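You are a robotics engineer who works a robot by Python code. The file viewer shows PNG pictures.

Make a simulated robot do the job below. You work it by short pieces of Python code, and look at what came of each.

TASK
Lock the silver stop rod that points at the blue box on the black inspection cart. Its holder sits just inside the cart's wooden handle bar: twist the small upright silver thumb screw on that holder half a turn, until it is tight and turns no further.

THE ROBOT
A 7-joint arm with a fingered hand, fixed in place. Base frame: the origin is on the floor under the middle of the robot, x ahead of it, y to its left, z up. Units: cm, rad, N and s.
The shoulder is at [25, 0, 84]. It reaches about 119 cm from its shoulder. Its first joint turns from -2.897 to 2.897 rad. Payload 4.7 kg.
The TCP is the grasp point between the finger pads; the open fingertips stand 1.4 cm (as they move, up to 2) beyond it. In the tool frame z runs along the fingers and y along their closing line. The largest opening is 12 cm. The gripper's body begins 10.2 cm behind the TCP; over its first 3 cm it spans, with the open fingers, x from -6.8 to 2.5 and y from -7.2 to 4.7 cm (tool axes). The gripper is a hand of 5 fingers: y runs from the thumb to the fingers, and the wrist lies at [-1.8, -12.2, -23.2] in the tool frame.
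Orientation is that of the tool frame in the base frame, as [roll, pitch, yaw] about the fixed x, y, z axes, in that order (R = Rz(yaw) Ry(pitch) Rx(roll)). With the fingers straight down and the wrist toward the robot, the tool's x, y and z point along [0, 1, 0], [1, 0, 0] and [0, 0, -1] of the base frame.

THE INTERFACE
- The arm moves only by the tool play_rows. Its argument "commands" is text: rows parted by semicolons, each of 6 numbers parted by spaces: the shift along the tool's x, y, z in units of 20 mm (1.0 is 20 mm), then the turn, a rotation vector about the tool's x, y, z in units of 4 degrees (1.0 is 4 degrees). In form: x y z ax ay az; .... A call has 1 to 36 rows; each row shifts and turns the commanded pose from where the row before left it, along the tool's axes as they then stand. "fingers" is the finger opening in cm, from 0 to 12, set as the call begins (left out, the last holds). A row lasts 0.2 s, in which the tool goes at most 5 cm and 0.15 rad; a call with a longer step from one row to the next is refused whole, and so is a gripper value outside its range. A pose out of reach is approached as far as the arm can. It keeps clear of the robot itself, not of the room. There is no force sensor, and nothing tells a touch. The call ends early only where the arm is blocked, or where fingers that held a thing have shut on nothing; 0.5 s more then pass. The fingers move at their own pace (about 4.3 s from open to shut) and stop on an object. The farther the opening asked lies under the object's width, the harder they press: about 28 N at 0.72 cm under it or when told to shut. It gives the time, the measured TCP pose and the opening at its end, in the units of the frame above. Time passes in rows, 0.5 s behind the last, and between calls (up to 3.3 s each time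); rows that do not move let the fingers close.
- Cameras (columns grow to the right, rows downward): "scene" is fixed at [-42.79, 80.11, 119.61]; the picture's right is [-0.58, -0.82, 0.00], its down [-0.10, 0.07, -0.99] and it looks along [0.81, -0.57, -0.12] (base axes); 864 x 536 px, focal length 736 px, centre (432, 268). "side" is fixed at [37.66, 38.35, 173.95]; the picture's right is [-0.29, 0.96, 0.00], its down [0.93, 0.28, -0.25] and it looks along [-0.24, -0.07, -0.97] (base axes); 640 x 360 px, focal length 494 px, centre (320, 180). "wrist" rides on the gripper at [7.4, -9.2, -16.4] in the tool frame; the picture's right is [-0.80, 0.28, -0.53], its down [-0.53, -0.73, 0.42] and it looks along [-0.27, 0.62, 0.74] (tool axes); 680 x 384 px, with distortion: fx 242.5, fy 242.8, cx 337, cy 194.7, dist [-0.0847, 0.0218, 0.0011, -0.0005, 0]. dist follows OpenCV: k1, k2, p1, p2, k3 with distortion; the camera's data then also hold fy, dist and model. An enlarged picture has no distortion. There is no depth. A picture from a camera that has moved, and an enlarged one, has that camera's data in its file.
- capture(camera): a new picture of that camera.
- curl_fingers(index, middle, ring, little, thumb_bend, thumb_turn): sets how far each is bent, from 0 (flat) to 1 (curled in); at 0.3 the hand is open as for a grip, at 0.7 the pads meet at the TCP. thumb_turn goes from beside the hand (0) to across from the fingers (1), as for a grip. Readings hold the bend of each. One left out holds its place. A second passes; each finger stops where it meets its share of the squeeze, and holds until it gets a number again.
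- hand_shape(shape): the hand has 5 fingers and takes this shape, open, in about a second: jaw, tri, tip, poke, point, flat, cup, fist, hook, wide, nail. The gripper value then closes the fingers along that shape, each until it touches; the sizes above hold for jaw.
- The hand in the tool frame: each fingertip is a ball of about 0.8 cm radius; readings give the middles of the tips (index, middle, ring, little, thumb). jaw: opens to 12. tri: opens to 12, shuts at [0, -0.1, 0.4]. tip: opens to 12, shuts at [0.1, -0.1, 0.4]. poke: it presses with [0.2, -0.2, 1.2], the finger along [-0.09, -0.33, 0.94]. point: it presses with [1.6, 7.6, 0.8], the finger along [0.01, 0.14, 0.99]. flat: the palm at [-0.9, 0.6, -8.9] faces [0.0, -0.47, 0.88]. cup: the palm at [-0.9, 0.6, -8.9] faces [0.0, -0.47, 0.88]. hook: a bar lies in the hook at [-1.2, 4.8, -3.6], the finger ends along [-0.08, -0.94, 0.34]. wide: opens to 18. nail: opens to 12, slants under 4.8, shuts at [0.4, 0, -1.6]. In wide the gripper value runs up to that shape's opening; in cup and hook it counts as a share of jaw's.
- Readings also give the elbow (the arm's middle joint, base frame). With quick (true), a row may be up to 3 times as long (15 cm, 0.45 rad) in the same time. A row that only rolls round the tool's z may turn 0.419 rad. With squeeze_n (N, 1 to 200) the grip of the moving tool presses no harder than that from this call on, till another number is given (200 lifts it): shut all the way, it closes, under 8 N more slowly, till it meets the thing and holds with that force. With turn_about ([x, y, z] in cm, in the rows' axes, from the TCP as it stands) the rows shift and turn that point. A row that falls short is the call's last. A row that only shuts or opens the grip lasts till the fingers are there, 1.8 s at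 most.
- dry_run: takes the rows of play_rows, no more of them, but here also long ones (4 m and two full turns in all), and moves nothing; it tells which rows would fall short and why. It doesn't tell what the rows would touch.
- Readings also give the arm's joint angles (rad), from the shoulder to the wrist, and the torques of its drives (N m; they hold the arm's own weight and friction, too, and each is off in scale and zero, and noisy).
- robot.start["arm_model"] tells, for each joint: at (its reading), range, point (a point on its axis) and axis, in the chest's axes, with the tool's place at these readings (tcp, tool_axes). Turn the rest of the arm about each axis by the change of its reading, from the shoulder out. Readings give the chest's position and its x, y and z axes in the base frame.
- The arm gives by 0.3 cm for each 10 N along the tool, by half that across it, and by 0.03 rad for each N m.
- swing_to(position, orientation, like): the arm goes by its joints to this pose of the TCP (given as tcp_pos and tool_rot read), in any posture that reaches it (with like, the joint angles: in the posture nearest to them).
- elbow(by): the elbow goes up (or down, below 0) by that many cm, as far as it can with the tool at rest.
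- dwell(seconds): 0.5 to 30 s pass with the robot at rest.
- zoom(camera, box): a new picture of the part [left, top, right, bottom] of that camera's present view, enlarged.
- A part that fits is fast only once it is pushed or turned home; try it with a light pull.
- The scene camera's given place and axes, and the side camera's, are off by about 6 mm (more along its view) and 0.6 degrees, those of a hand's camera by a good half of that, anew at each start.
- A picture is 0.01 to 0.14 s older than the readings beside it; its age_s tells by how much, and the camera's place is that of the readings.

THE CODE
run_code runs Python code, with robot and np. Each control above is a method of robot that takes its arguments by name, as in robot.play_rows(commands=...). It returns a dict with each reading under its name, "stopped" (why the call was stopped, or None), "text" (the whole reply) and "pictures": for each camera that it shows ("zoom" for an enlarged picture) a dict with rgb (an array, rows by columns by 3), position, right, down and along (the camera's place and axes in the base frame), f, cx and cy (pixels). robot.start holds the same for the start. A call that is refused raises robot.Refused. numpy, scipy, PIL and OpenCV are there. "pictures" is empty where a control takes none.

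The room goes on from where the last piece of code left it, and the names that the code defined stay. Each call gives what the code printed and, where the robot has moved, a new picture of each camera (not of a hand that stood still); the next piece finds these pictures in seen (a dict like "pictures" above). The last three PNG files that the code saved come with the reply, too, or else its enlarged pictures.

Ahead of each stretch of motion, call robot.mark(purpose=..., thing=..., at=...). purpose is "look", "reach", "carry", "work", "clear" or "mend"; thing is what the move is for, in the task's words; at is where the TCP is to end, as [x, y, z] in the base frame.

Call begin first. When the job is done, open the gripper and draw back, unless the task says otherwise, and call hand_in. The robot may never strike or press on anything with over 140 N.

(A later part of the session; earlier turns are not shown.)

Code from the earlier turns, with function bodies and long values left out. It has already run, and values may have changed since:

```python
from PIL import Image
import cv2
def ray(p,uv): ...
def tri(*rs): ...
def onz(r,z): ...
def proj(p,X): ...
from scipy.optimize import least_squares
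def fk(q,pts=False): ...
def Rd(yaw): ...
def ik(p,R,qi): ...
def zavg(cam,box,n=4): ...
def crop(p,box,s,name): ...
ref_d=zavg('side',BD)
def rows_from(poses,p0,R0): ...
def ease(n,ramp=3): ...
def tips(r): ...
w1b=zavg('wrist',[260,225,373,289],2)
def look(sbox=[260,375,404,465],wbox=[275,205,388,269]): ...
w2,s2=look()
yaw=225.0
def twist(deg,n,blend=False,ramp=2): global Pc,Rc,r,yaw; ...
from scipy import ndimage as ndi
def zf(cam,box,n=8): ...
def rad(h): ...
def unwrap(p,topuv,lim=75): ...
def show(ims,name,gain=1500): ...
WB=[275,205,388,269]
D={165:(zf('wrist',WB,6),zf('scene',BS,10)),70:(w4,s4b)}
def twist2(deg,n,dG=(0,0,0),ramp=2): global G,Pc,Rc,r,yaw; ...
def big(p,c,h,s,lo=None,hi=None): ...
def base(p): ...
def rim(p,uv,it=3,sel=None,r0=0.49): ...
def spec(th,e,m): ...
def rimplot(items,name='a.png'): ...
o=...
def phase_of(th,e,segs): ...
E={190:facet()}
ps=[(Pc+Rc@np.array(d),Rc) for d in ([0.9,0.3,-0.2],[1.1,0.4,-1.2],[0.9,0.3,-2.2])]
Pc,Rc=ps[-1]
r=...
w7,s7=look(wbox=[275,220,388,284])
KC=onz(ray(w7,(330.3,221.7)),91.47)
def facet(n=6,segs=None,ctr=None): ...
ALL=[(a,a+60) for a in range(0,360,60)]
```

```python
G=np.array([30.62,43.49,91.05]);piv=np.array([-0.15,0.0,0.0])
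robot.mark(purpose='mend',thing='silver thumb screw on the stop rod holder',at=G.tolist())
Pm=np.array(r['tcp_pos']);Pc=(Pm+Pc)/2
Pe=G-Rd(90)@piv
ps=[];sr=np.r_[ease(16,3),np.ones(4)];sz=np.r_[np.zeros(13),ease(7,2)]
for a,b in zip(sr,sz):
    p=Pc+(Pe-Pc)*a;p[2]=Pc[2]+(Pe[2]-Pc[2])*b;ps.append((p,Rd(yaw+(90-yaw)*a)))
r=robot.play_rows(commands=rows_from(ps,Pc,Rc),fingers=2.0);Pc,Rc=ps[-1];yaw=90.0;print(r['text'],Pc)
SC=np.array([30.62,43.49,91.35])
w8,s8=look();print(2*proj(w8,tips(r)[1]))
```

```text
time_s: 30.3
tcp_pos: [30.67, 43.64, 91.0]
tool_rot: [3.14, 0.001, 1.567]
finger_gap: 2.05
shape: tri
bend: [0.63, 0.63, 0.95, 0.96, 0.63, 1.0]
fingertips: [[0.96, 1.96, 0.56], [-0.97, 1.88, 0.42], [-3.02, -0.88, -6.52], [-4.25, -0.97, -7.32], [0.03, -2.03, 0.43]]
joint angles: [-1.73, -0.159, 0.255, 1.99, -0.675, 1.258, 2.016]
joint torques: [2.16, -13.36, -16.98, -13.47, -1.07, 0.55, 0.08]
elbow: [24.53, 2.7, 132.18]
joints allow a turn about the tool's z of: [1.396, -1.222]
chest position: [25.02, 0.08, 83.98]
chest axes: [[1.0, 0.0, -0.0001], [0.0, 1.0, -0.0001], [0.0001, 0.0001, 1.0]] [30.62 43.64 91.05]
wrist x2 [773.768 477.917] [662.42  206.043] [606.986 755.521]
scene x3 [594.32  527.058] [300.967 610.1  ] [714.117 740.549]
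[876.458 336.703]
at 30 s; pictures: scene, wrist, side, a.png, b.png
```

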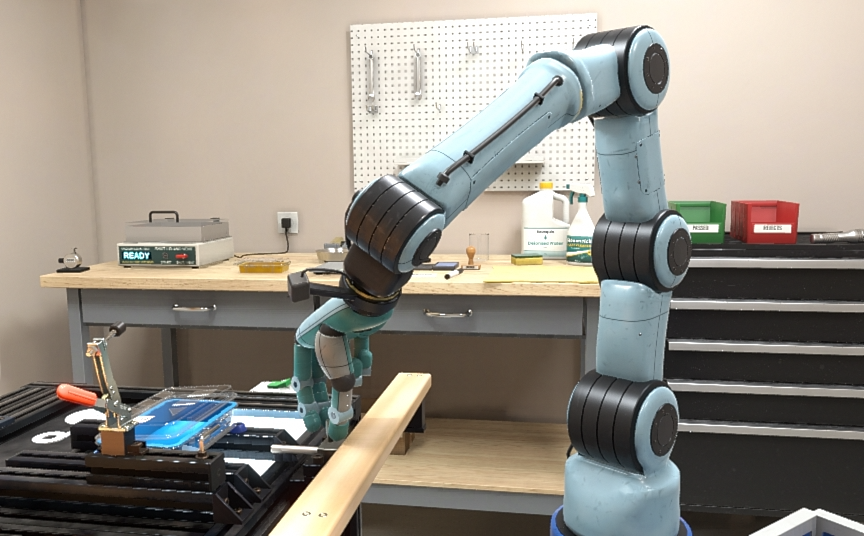

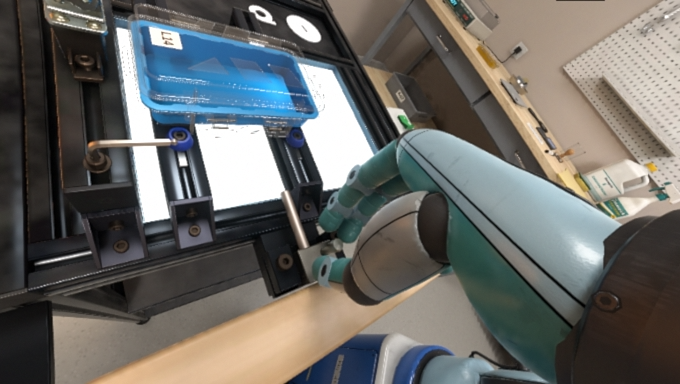

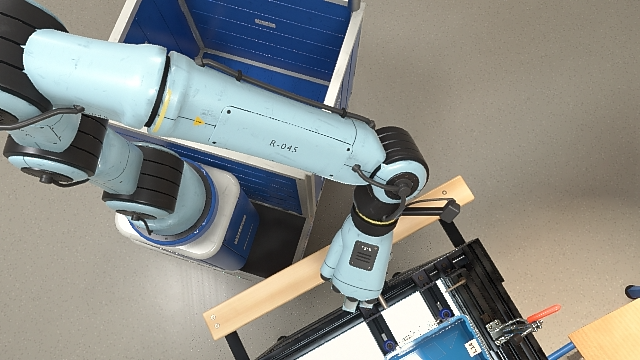

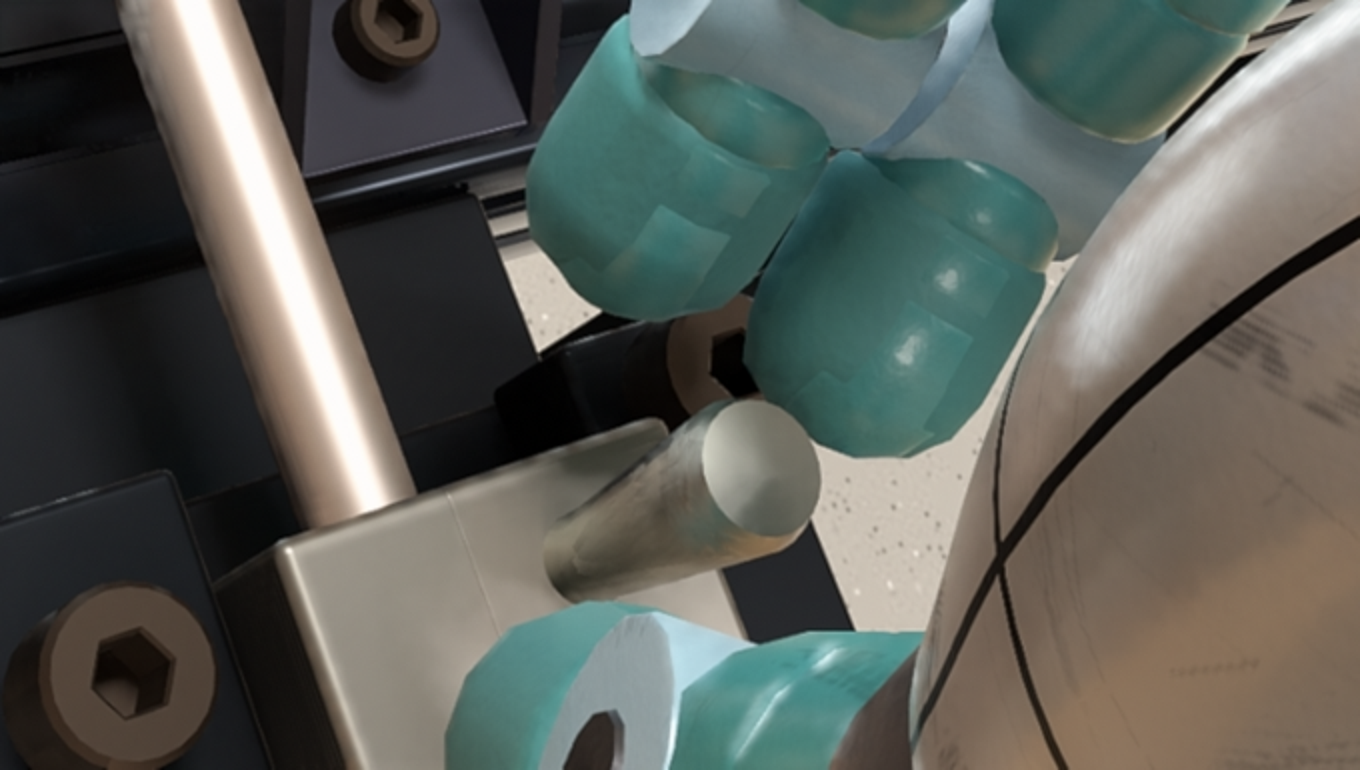

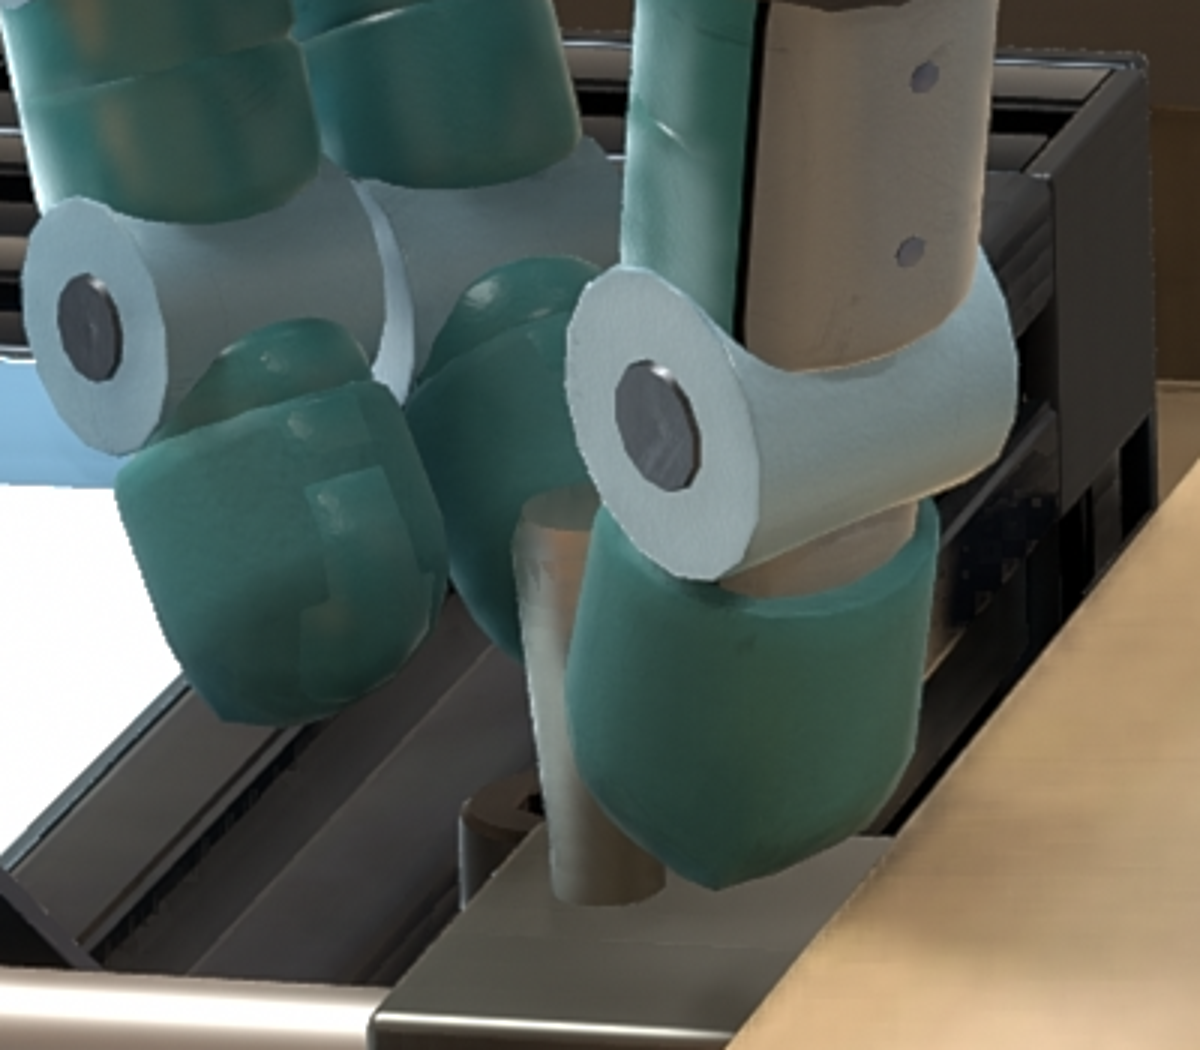

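```python
KC=onz(ray(w8,(380.5,234.5)),91.47);print(onz(ray(w8,(380.5,234.5)),91.35))
_=facet(4,segs=ALL)
G=np.array([30.60,43.58,91.05]);piv=np.array([0.0,0.12,0.0])
robot.mark(purpose='work',thing='silver thumb screw on the stop rod holder',at=G.tolist())
ps=[(G-Rc@piv,Rc)]*4
r=robot.play_rows(commands=rows_from(ps,Pc,Rc),fingers=0);Pc,Rc=ps[-1];print(r['text'],Pc)
w9,s9=look()
o2=rimplot([('w8',w8,(380.5,234.5)),('w9',w9,proj(w9,KC))],'c.png')
```

```text
[30.631 43.602 91.35 ]
yaw 90.0 knob turned mod 15: [12.998 12.329 12.194 13.046] -> 12.6 amp 1.34
time_s: 31.8
tcp_pos: [30.35, 43.62, 90.92]
tool_rot: [-3.141, 0.001, 1.567]
finger_gap: 0.11
shape: tri
bend: [0.71, 0.7, 0.97, 0.98, 0.7, 1.0]
fingertips: [[0.9, 0.48, 0.34], [-1.1, 0.84, 0.42], [-3.0, -0.89, -6.9], [-4.34, -0.87, -7.6], [0.04, -0.87, 0.27]]
joint angles: [-1.735, -0.157, 0.257, 1.991, -0.674, 1.258, 2.019]
joint torques: [1.79, -14.73, -17.53, -14.16, -1.85, 0.94, 0.27]
elbow: [24.64, 2.78, 131.79]
joints allow a turn about the tool's z of: [1.396, -1.222]
chest position: [25.01, 0.08, 83.98]
chest axes: [[1.0, 0.0001, 0.0], [-0.0001, 1.0, -0.0001], [0.0, 0.0001, 1.0]] [30.48 43.58 91.05]
wrist x2 [777.364 443.566] [608.915 378.109] [656.253 604.501]
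scene x3 [594.32  527.058] [435.495 666.35 ] [654.179 689.024]
w8 0.475 [24 20 23 28] [1.345 0.719 0.584 0.545] [ -67.495    7.52    29.789 -116.153]
w9 0.526 [17 43 45 35] [2.037 2.002 1.579 1.435] [   8.957   75.321 -103.453  -46.389]
at 32 s; pictures: scene, wrist, side, a.png, b.png, c.png
```

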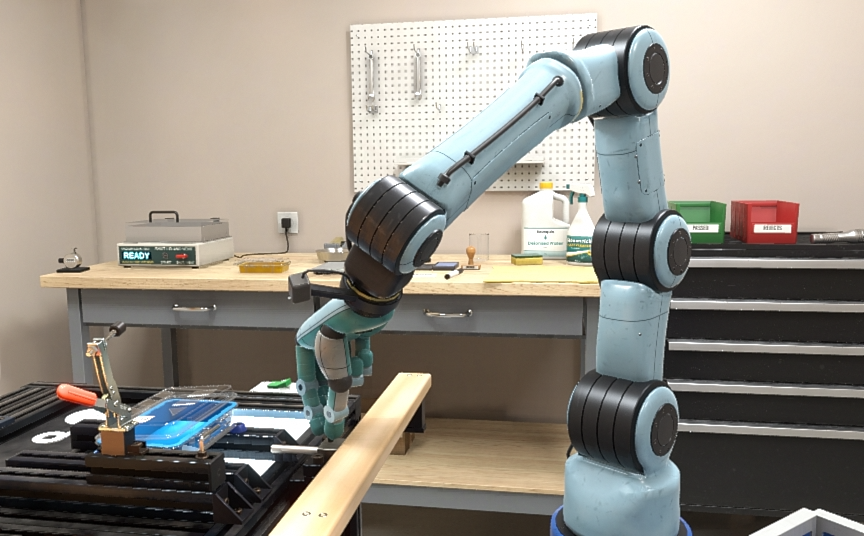

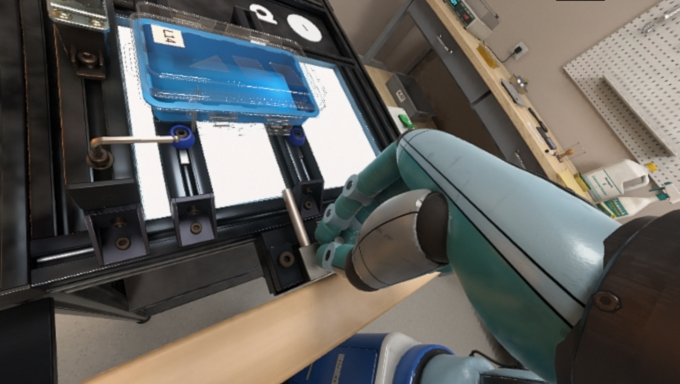

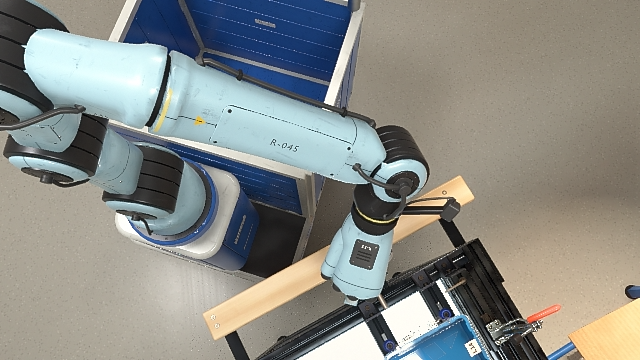

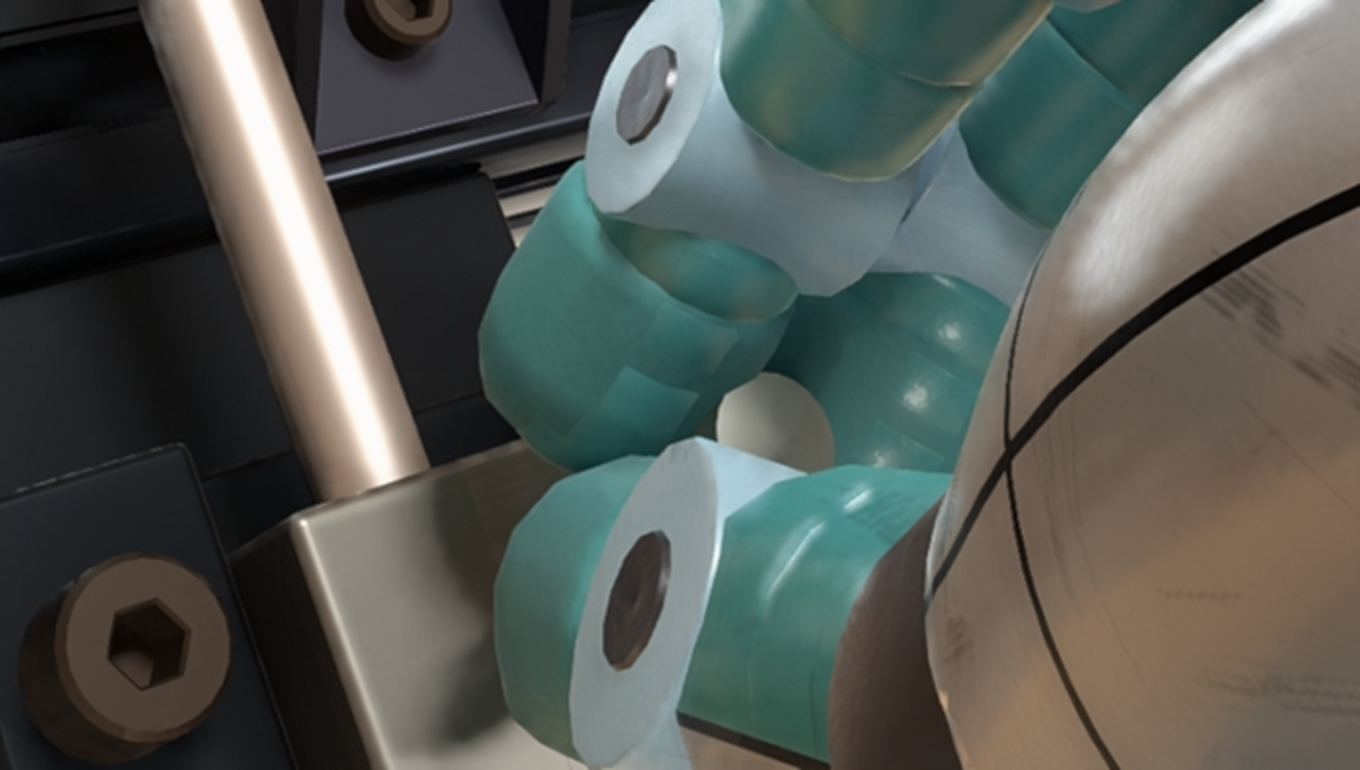

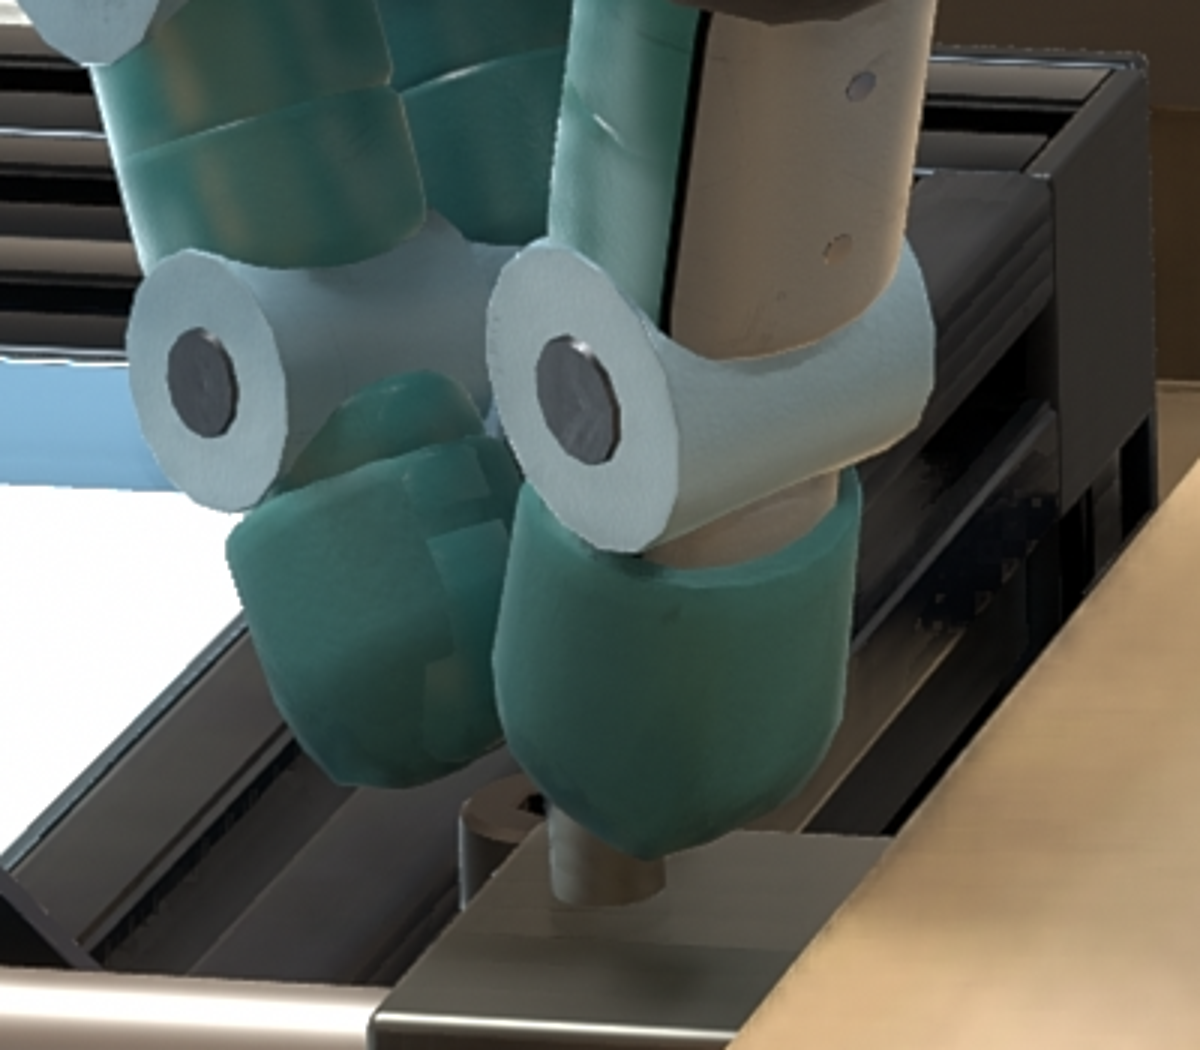

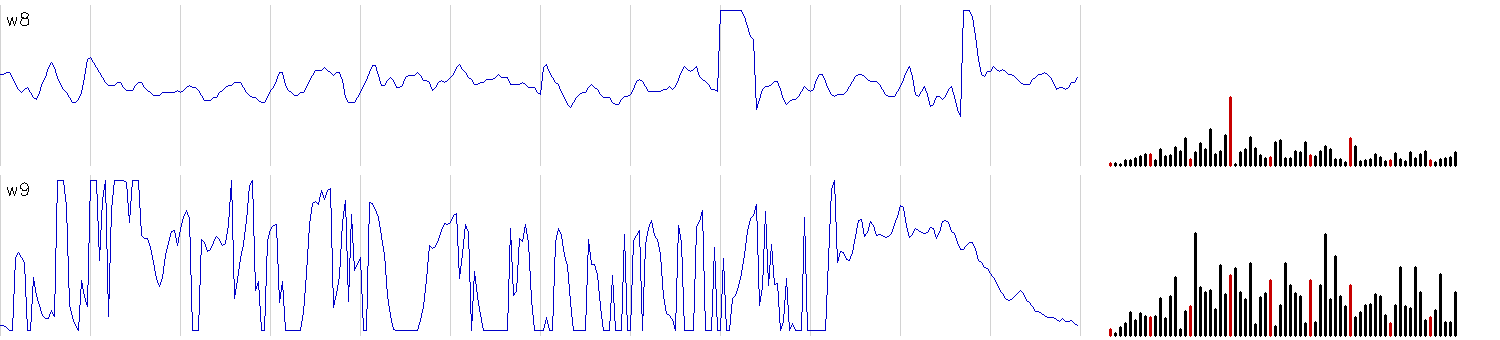

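```python
def held(n=6):
    p=zf('wrist',WB,2);C=onz(ray(p,(387.8,220)),91.47)
    segs=[(yaw-22,yaw+22),(yaw+190,yaw+232),(yaw+232,yaw+275)]
    # coarse centre: brightest ring step on the visible arcs
    th=np.radians(np.concatenate([np.arange(a,b,2) for a,b in segs]));g=p['fl'][...,0];best=None
    for dx in np.arange(-.2,.201,.01):
        for dy in np.arange(-.2,.201,.01):
            s=0
            for rr,sg in((0.455,1),(0.495,-1)):
                d=np.c_[C[0]+dx+rr*np.cos(th),C[1]+dy+rr*np.sin(th),0*th+C[2]]-p['position'];z=d@p['along']
                s+=sg*ndi.map_coordinates(g,[p['cy']+p['f']*(d@p['down'])/z-.5,p['cx']+p['f']*(d@p['right'])/z-.5],order=1).sum()
            if best is None or s>best[0]: best=(s,dx,dy)
    C[:2]+=best[1:];print('centre',C,best[1:])
    return facet(n,segs=segs,ctr=C)
H={90:held()}
piv=np.array([0.0,0.17,0.0])
twist2(22,7)
H[68]=held()
w10,s10=look()
def eplot(H,name='c.png'):
    im=np.full((150*len(H),1440,3),255,np.uint8)
    for i,(k,e) in enumerate(H.items()):
        y0=150*i+75
        for a in range(0,361,15): cv2.line(im,(a*4,y0-70),(a*4,y0+70),(210,210,210))
        cv2.polylines(im,[np.c_[np.arange(360)*4,y0-np.clip(e,-.01,.01)*7000].astype(np.int32)],False,(0,0,200));cv2.putText(im,str(k),(5,y0-50),0,.6,(0,0,0))
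    Image.fromarray(im).save(name)
eplot(H)
```

```text
centre [30.565 43.556 91.47 ] (np.float64(1.6653345369377348e-16), np.float64(-0.009999999999999842))
yaw 90.0 knob turned mod 15: [13.132 12.663 13.191 12.9   12.218 12.465] -> 12.9 amp 1.44
time_s: 33.9
tcp_pos: [30.33, 43.63, 90.89]
tool_rot: [3.138, 0.006, 1.194]
finger_gap: 0.03
shape: tri
bend: [0.71, 0.69, 1.0, 1.0, 0.7, 1.0]
fingertips: [[1.01, 0.42, 0.21], [-0.77, 0.97, 0.48], [-3.07, -0.44, -7.82], [-4.36, -0.6, -8.41], [-0.1, -0.78, 0.36]]
joint angles: [-1.714, -0.063, 0.253, 1.89, -0.553, 1.447, 2.271]
joint torques: [3.1, -18.81, -18.31, -13.07, -2.03, 1.29, 0.35]
elbow: [23.77, 7.18, 131.54]
joints allow a turn about the tool's z of: [1.047, -1.571]
chest position: [25.01, 0.09, 83.98]
chest axes: [[1.0, 0.0002, 0.0001], [-0.0002, 1.0, -0.0002], [-0.0001, 0.0002, 1.0]] 
cmd [30.442 43.644 91.05 ] 1.1868238913561442
centre [30.686 43.57  91.47 ] (np.float64(0.09000000000000025), np.float64(0.030000000000000193))
yaw 68.0 knob turned mod 15: [14.133 13.175 13.14  14.139 14.307 13.062] -> 13.5 amp 1.18
wrist x2 [772.218 442.563] [604.274 386.042] [672.788 620.501]
scene x3 [594.32  527.058] [431.933 636.938] [625.506 708.83 ]
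at 34 s; pictures: scene, wrist, side, a.png, b.png, c.png
```

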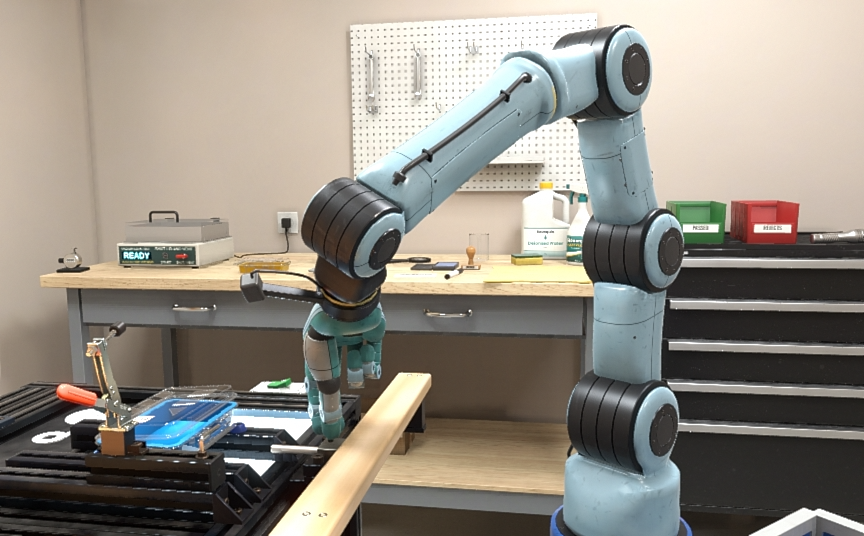

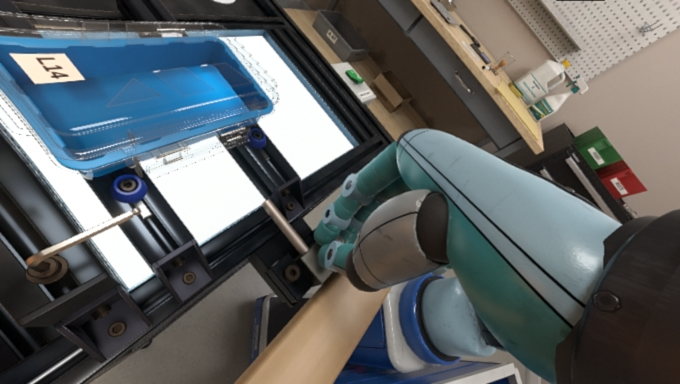

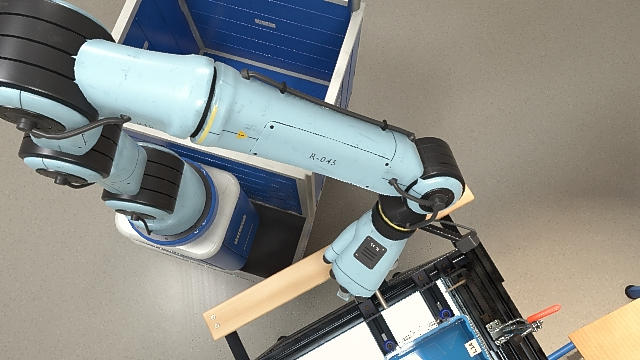

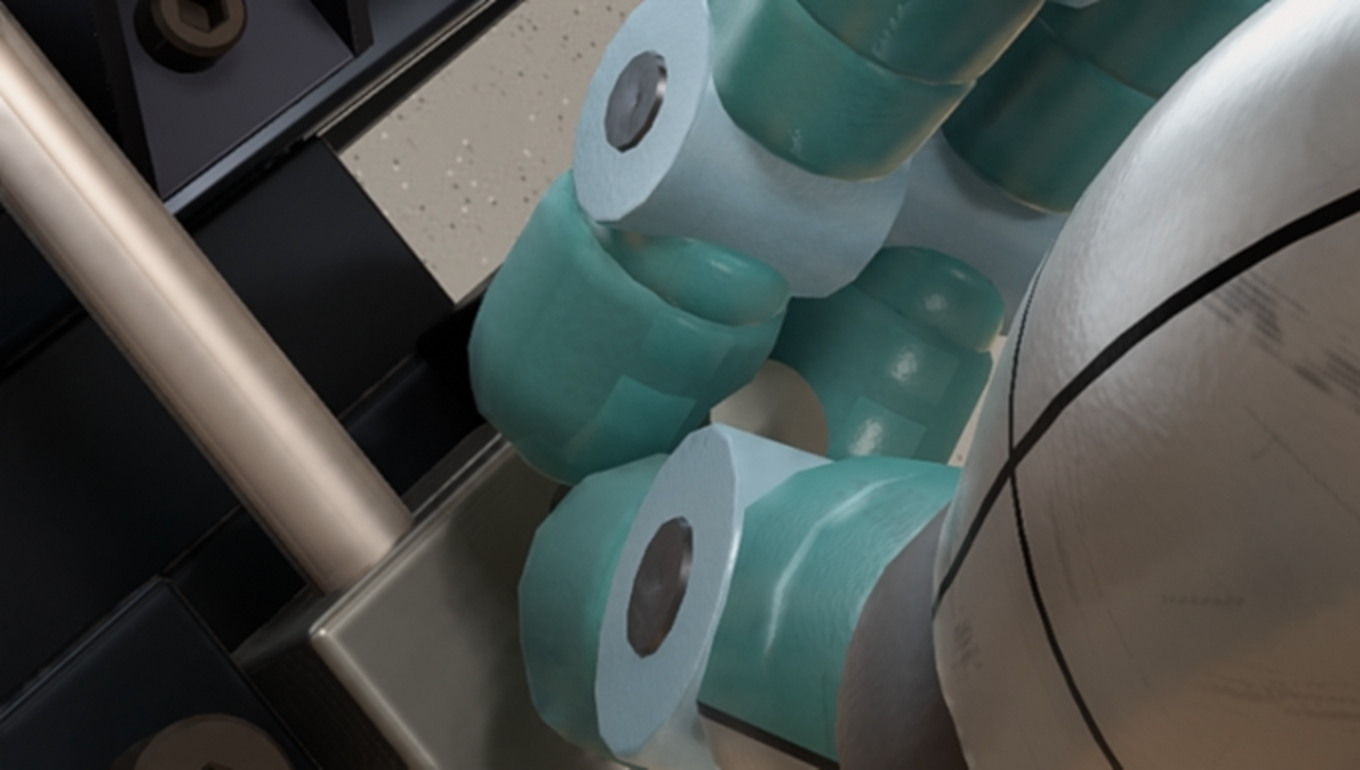

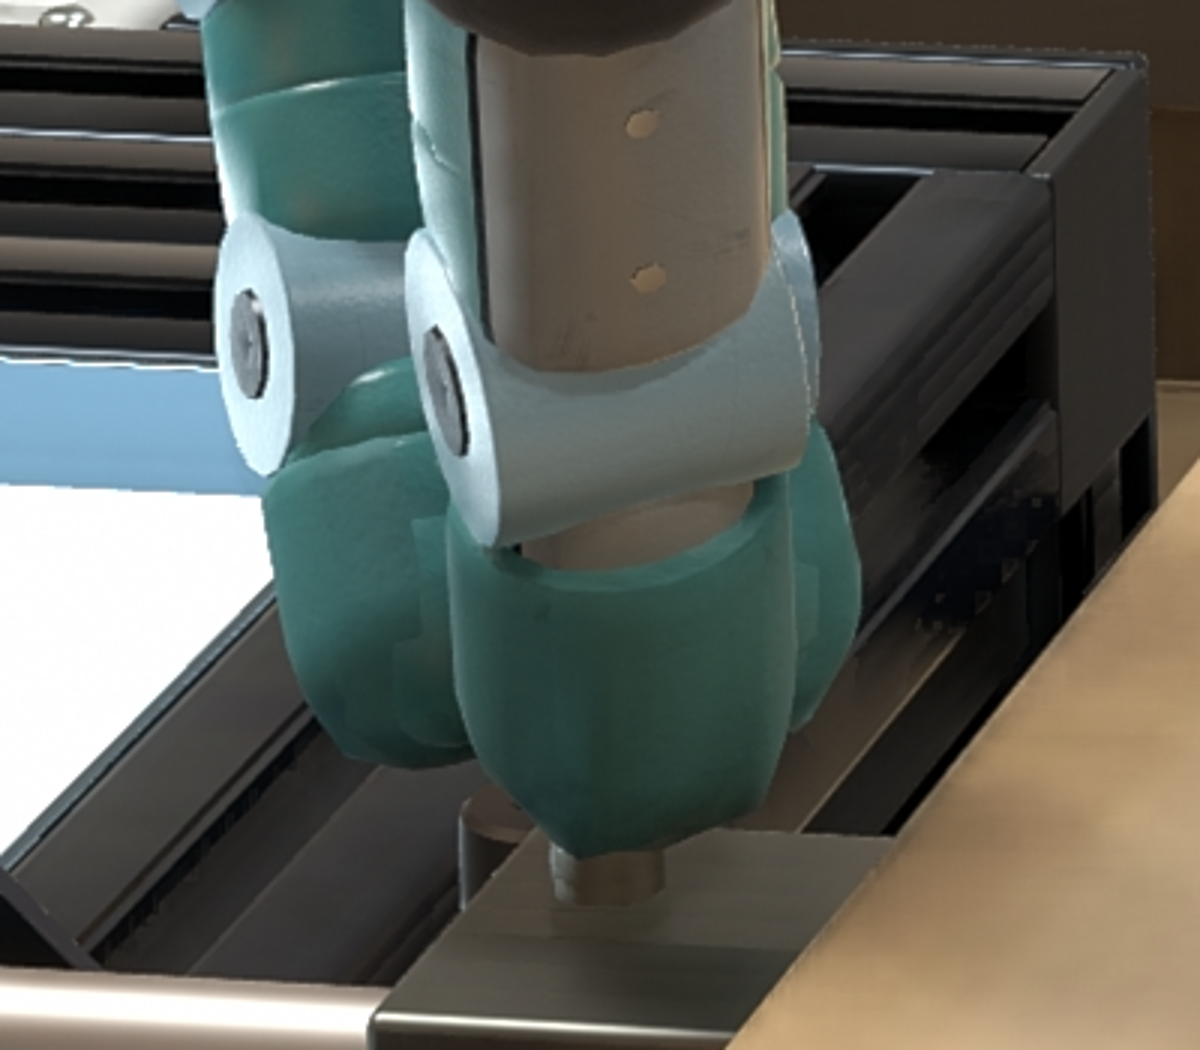

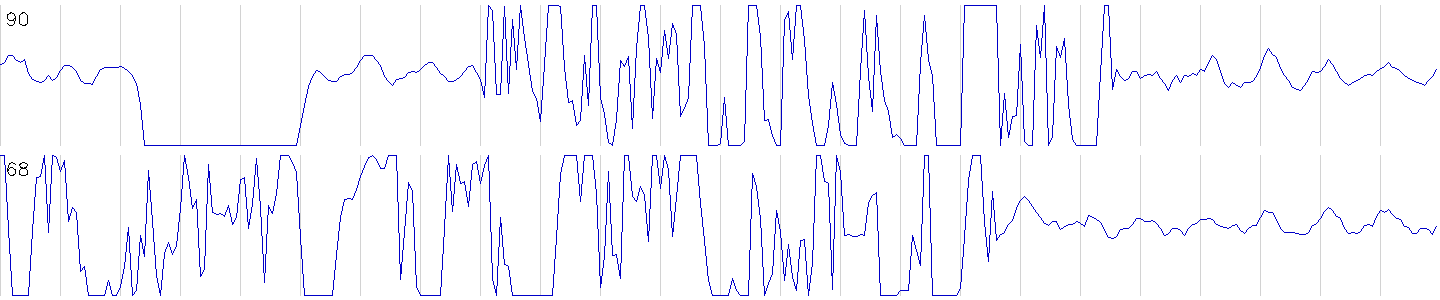

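```python
twist2(9,4,(-0.03,0,0))
def held2(n=6):
    p=zf('wrist',WB,2);C=onz(ray(p,(385,214)),91.47)
    segs=[(yaw+190,yaw+235),(yaw+235,yaw+280)]
    th=np.radians(np.concatenate([np.arange(a,b,2) for a,b in segs]));g=p['fl'][...,0]-p['fl'][...,1];best=None
    for dx in np.arange(-.2,.201,.01):
        for dy in np.arange(-.2,.201,.01):
            s=0
            for rr,sg in ((0.455,1),(0.495,-1)):
                d=np.c_[C[0]+dx+rr*np.cos(th),C[1]+dy+rr*np.sin(th),0*th+C[2]]-p['position'];z=d@p['along']
                s+=sg*ndi.map_coordinates(g,[p['cy']+p['f']*(d@p['down'])/z-.5,p['cx']+p['f']*(d@p['right'])/z-.5],order=1).sum()
            if best is None or s>best[0]: best=(s,dx,dy)
    C[:2]+=best[1:];print('centre',C,best[1:])
    return facet(n,segs=segs,ctr=C)
H[59]=held2()
w11,s11=look();eplot(H)
```

```text
time_s: 35.1
tcp_pos: [30.17, 43.79, 90.9]
tool_rot: [-3.137, -0.002, 1.039]
finger_gap: 0.02
shape: tri
bend: [0.71, 0.72, 1.0, 1.0, 0.7, 1.0]
fingertips: [[1.01, 0.42, 0.21], [-1.06, 0.09, 0.09], [-3.07, -0.44, -7.82], [-4.36, -0.6, -8.41], [0.0, -0.67, 0.24]]
joint angles: [-1.7, -0.031, 0.251, 1.854, -0.494, 1.506, 2.377]
joint torques: [5.78, -20.09, -20.27, -15.49, -3.73, 1.88, 0.66]
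elbow: [24.04, 8.57, 131.09]
joints allow a turn about the tool's z of: [0.873, -1.745]
chest position: [25.0, 0.09, 83.99]
chest axes: [[1.0, 0.0001, 0.0002], [-0.0001, 1.0, -0.0002], [-0.0002, 0.0002, 1.0]] 
cmd [30.424 43.668 91.05 ] 1.0297442586766545
centre [30.298 43.86  91.47 ] (np.float64(-0.01999999999999985), np.float64(0.20000000000000034))
yaw 59.0 knob turned mod 15: [ 2.644  1.908  0.533  6.233  2.299 12.023] -> 2.8 amp 1.75
wrist x2 [773.846 389.249] [597.391 359.117] [667.406 567.733]
scene x3 [594.32  527.058] [430.289 637.982] [579.204 696.988]
at 35 s; pictures: scene, wrist, side, a.png, b.png, c.png
```

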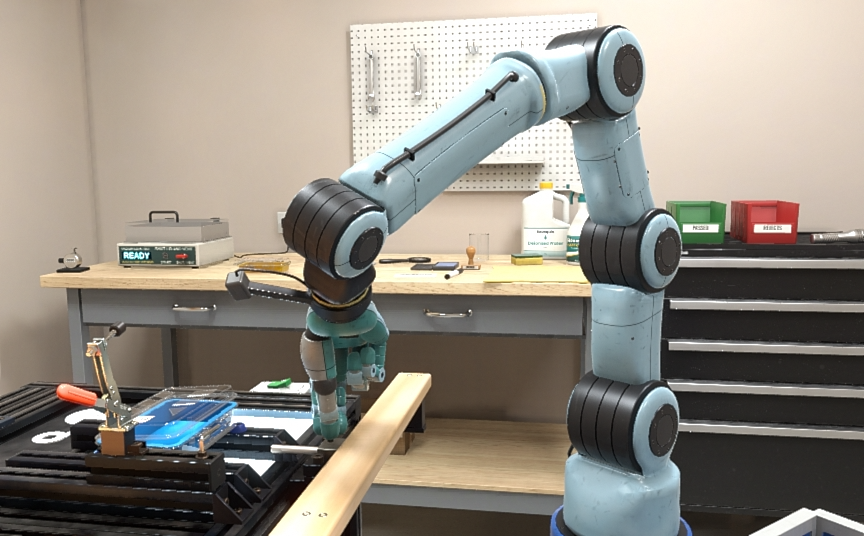

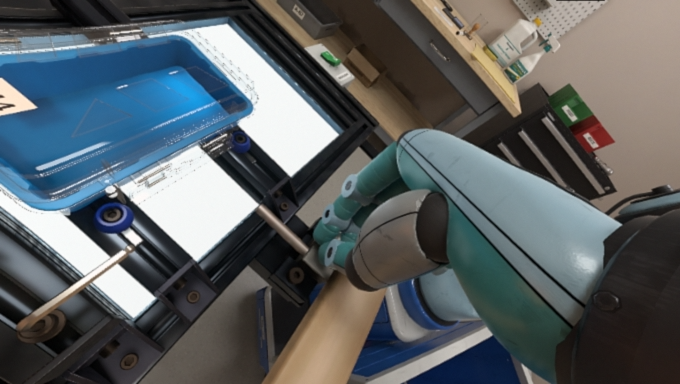

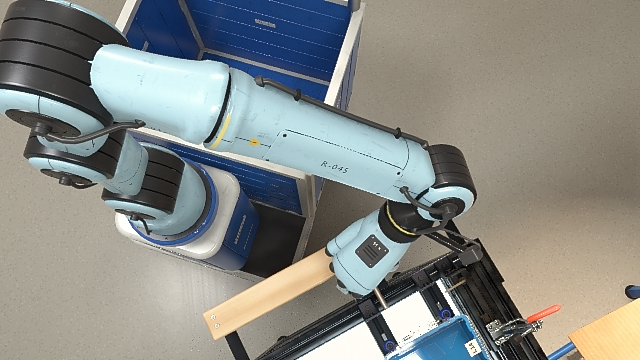

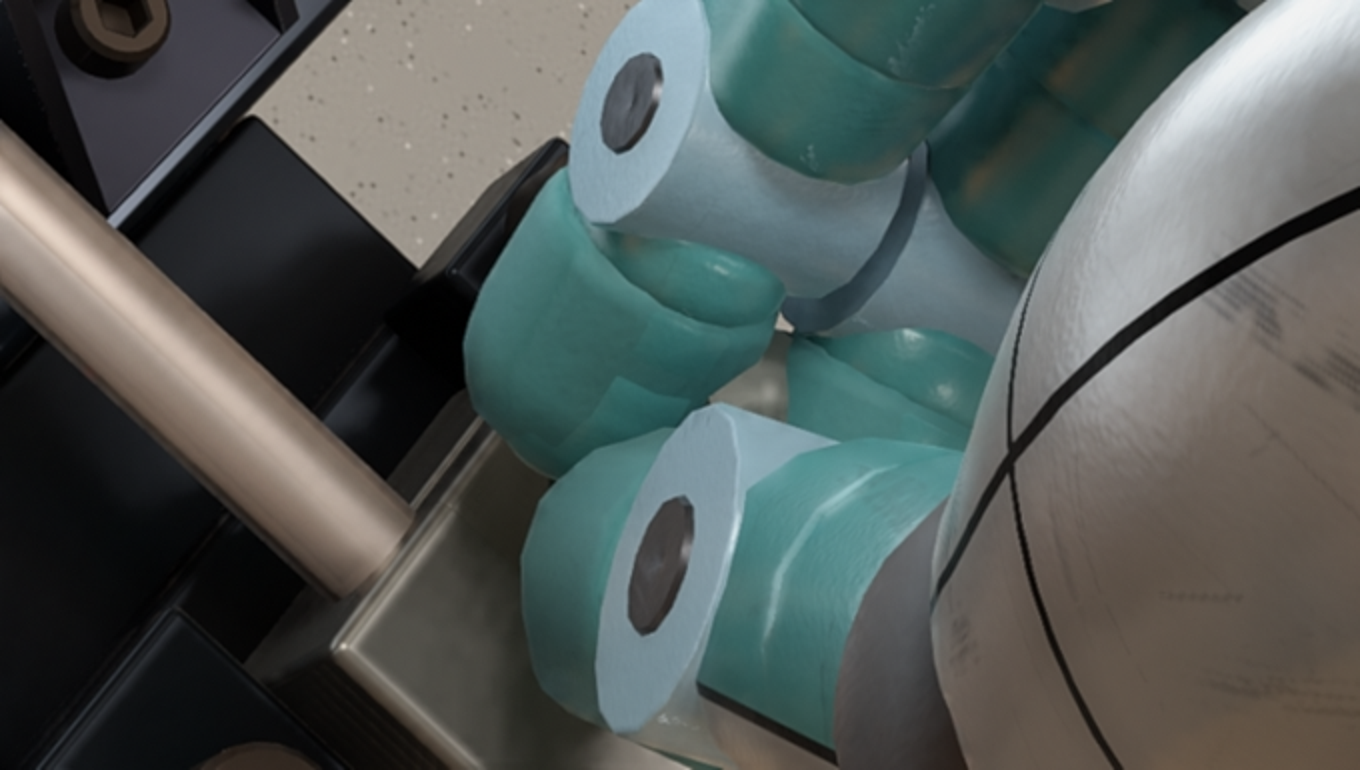

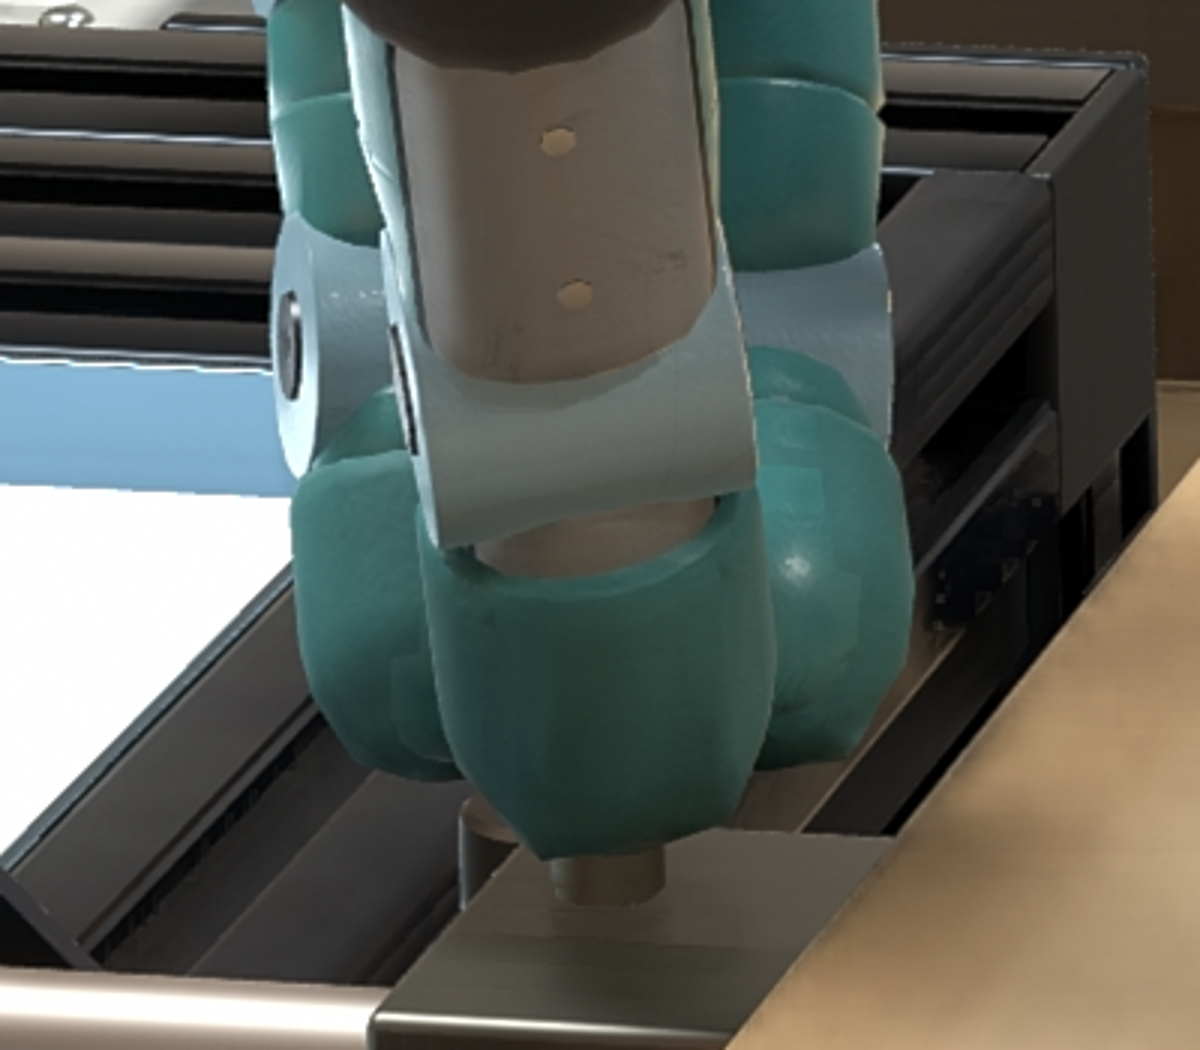

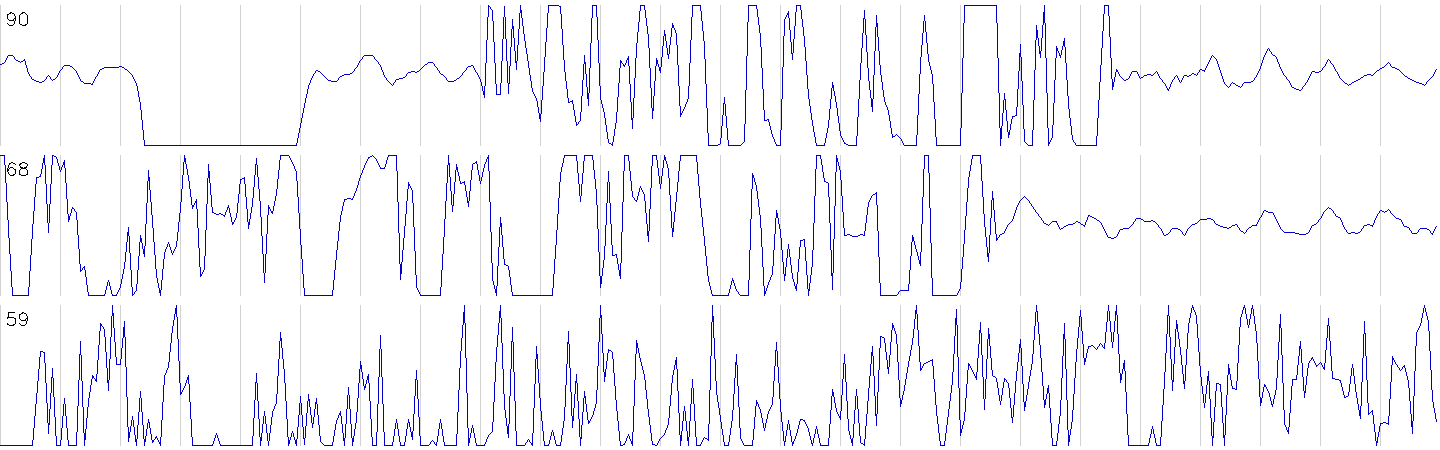

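```python
robot.mark(purpose='clear',thing='silver thumb screw on the stop rod holder',at=Pc.tolist())
r=robot.play_rows(commands='0 0 0 0 0 0',fingers=2.6);print(r['text'])
w12,s12=look()
```

```text
time_s: 36.5
tcp_pos: [30.37, 43.59, 91.06]
tool_rot: [-3.14, -0.004, 1.033]
finger_gap: 2.7
shape: tri
bend: [0.61, 0.62, 0.95, 0.96, 0.61, 1.0]
fingertips: [[1.07, 2.13, 0.58], [-0.9, 2.12, 0.4], [-3.01, -0.78, -6.56], [-4.28, -0.83, -7.36], [0.0, -2.3, 0.41]]
joint angles: [-1.695, -0.031, 0.248, 1.85, -0.497, 1.513, 2.375]
joint torques: [1.17, -17.88, -18.12, -13.02, -0.89, 0.97, 0.11]
elbow: [23.97, 8.68, 131.31]
joints allow a turn about the tool's z of: [0.873, -1.745]
chest position: [25.02, 0.08, 83.98]
chest axes: [[1.0, -0.0001, -0.0001], [0.0001, 1.0, -0.0001], [0.0001, 0.0001, 1.0]]
wrist x2 [767.696 464.847] [664.815 216.759] [608.536 832.177]
scene x3 [594.32  527.058] [457.413 563.981] [574.231 774.35 ]
at 37 s; pictures: scene, wrist, side, a.png, b.png
```

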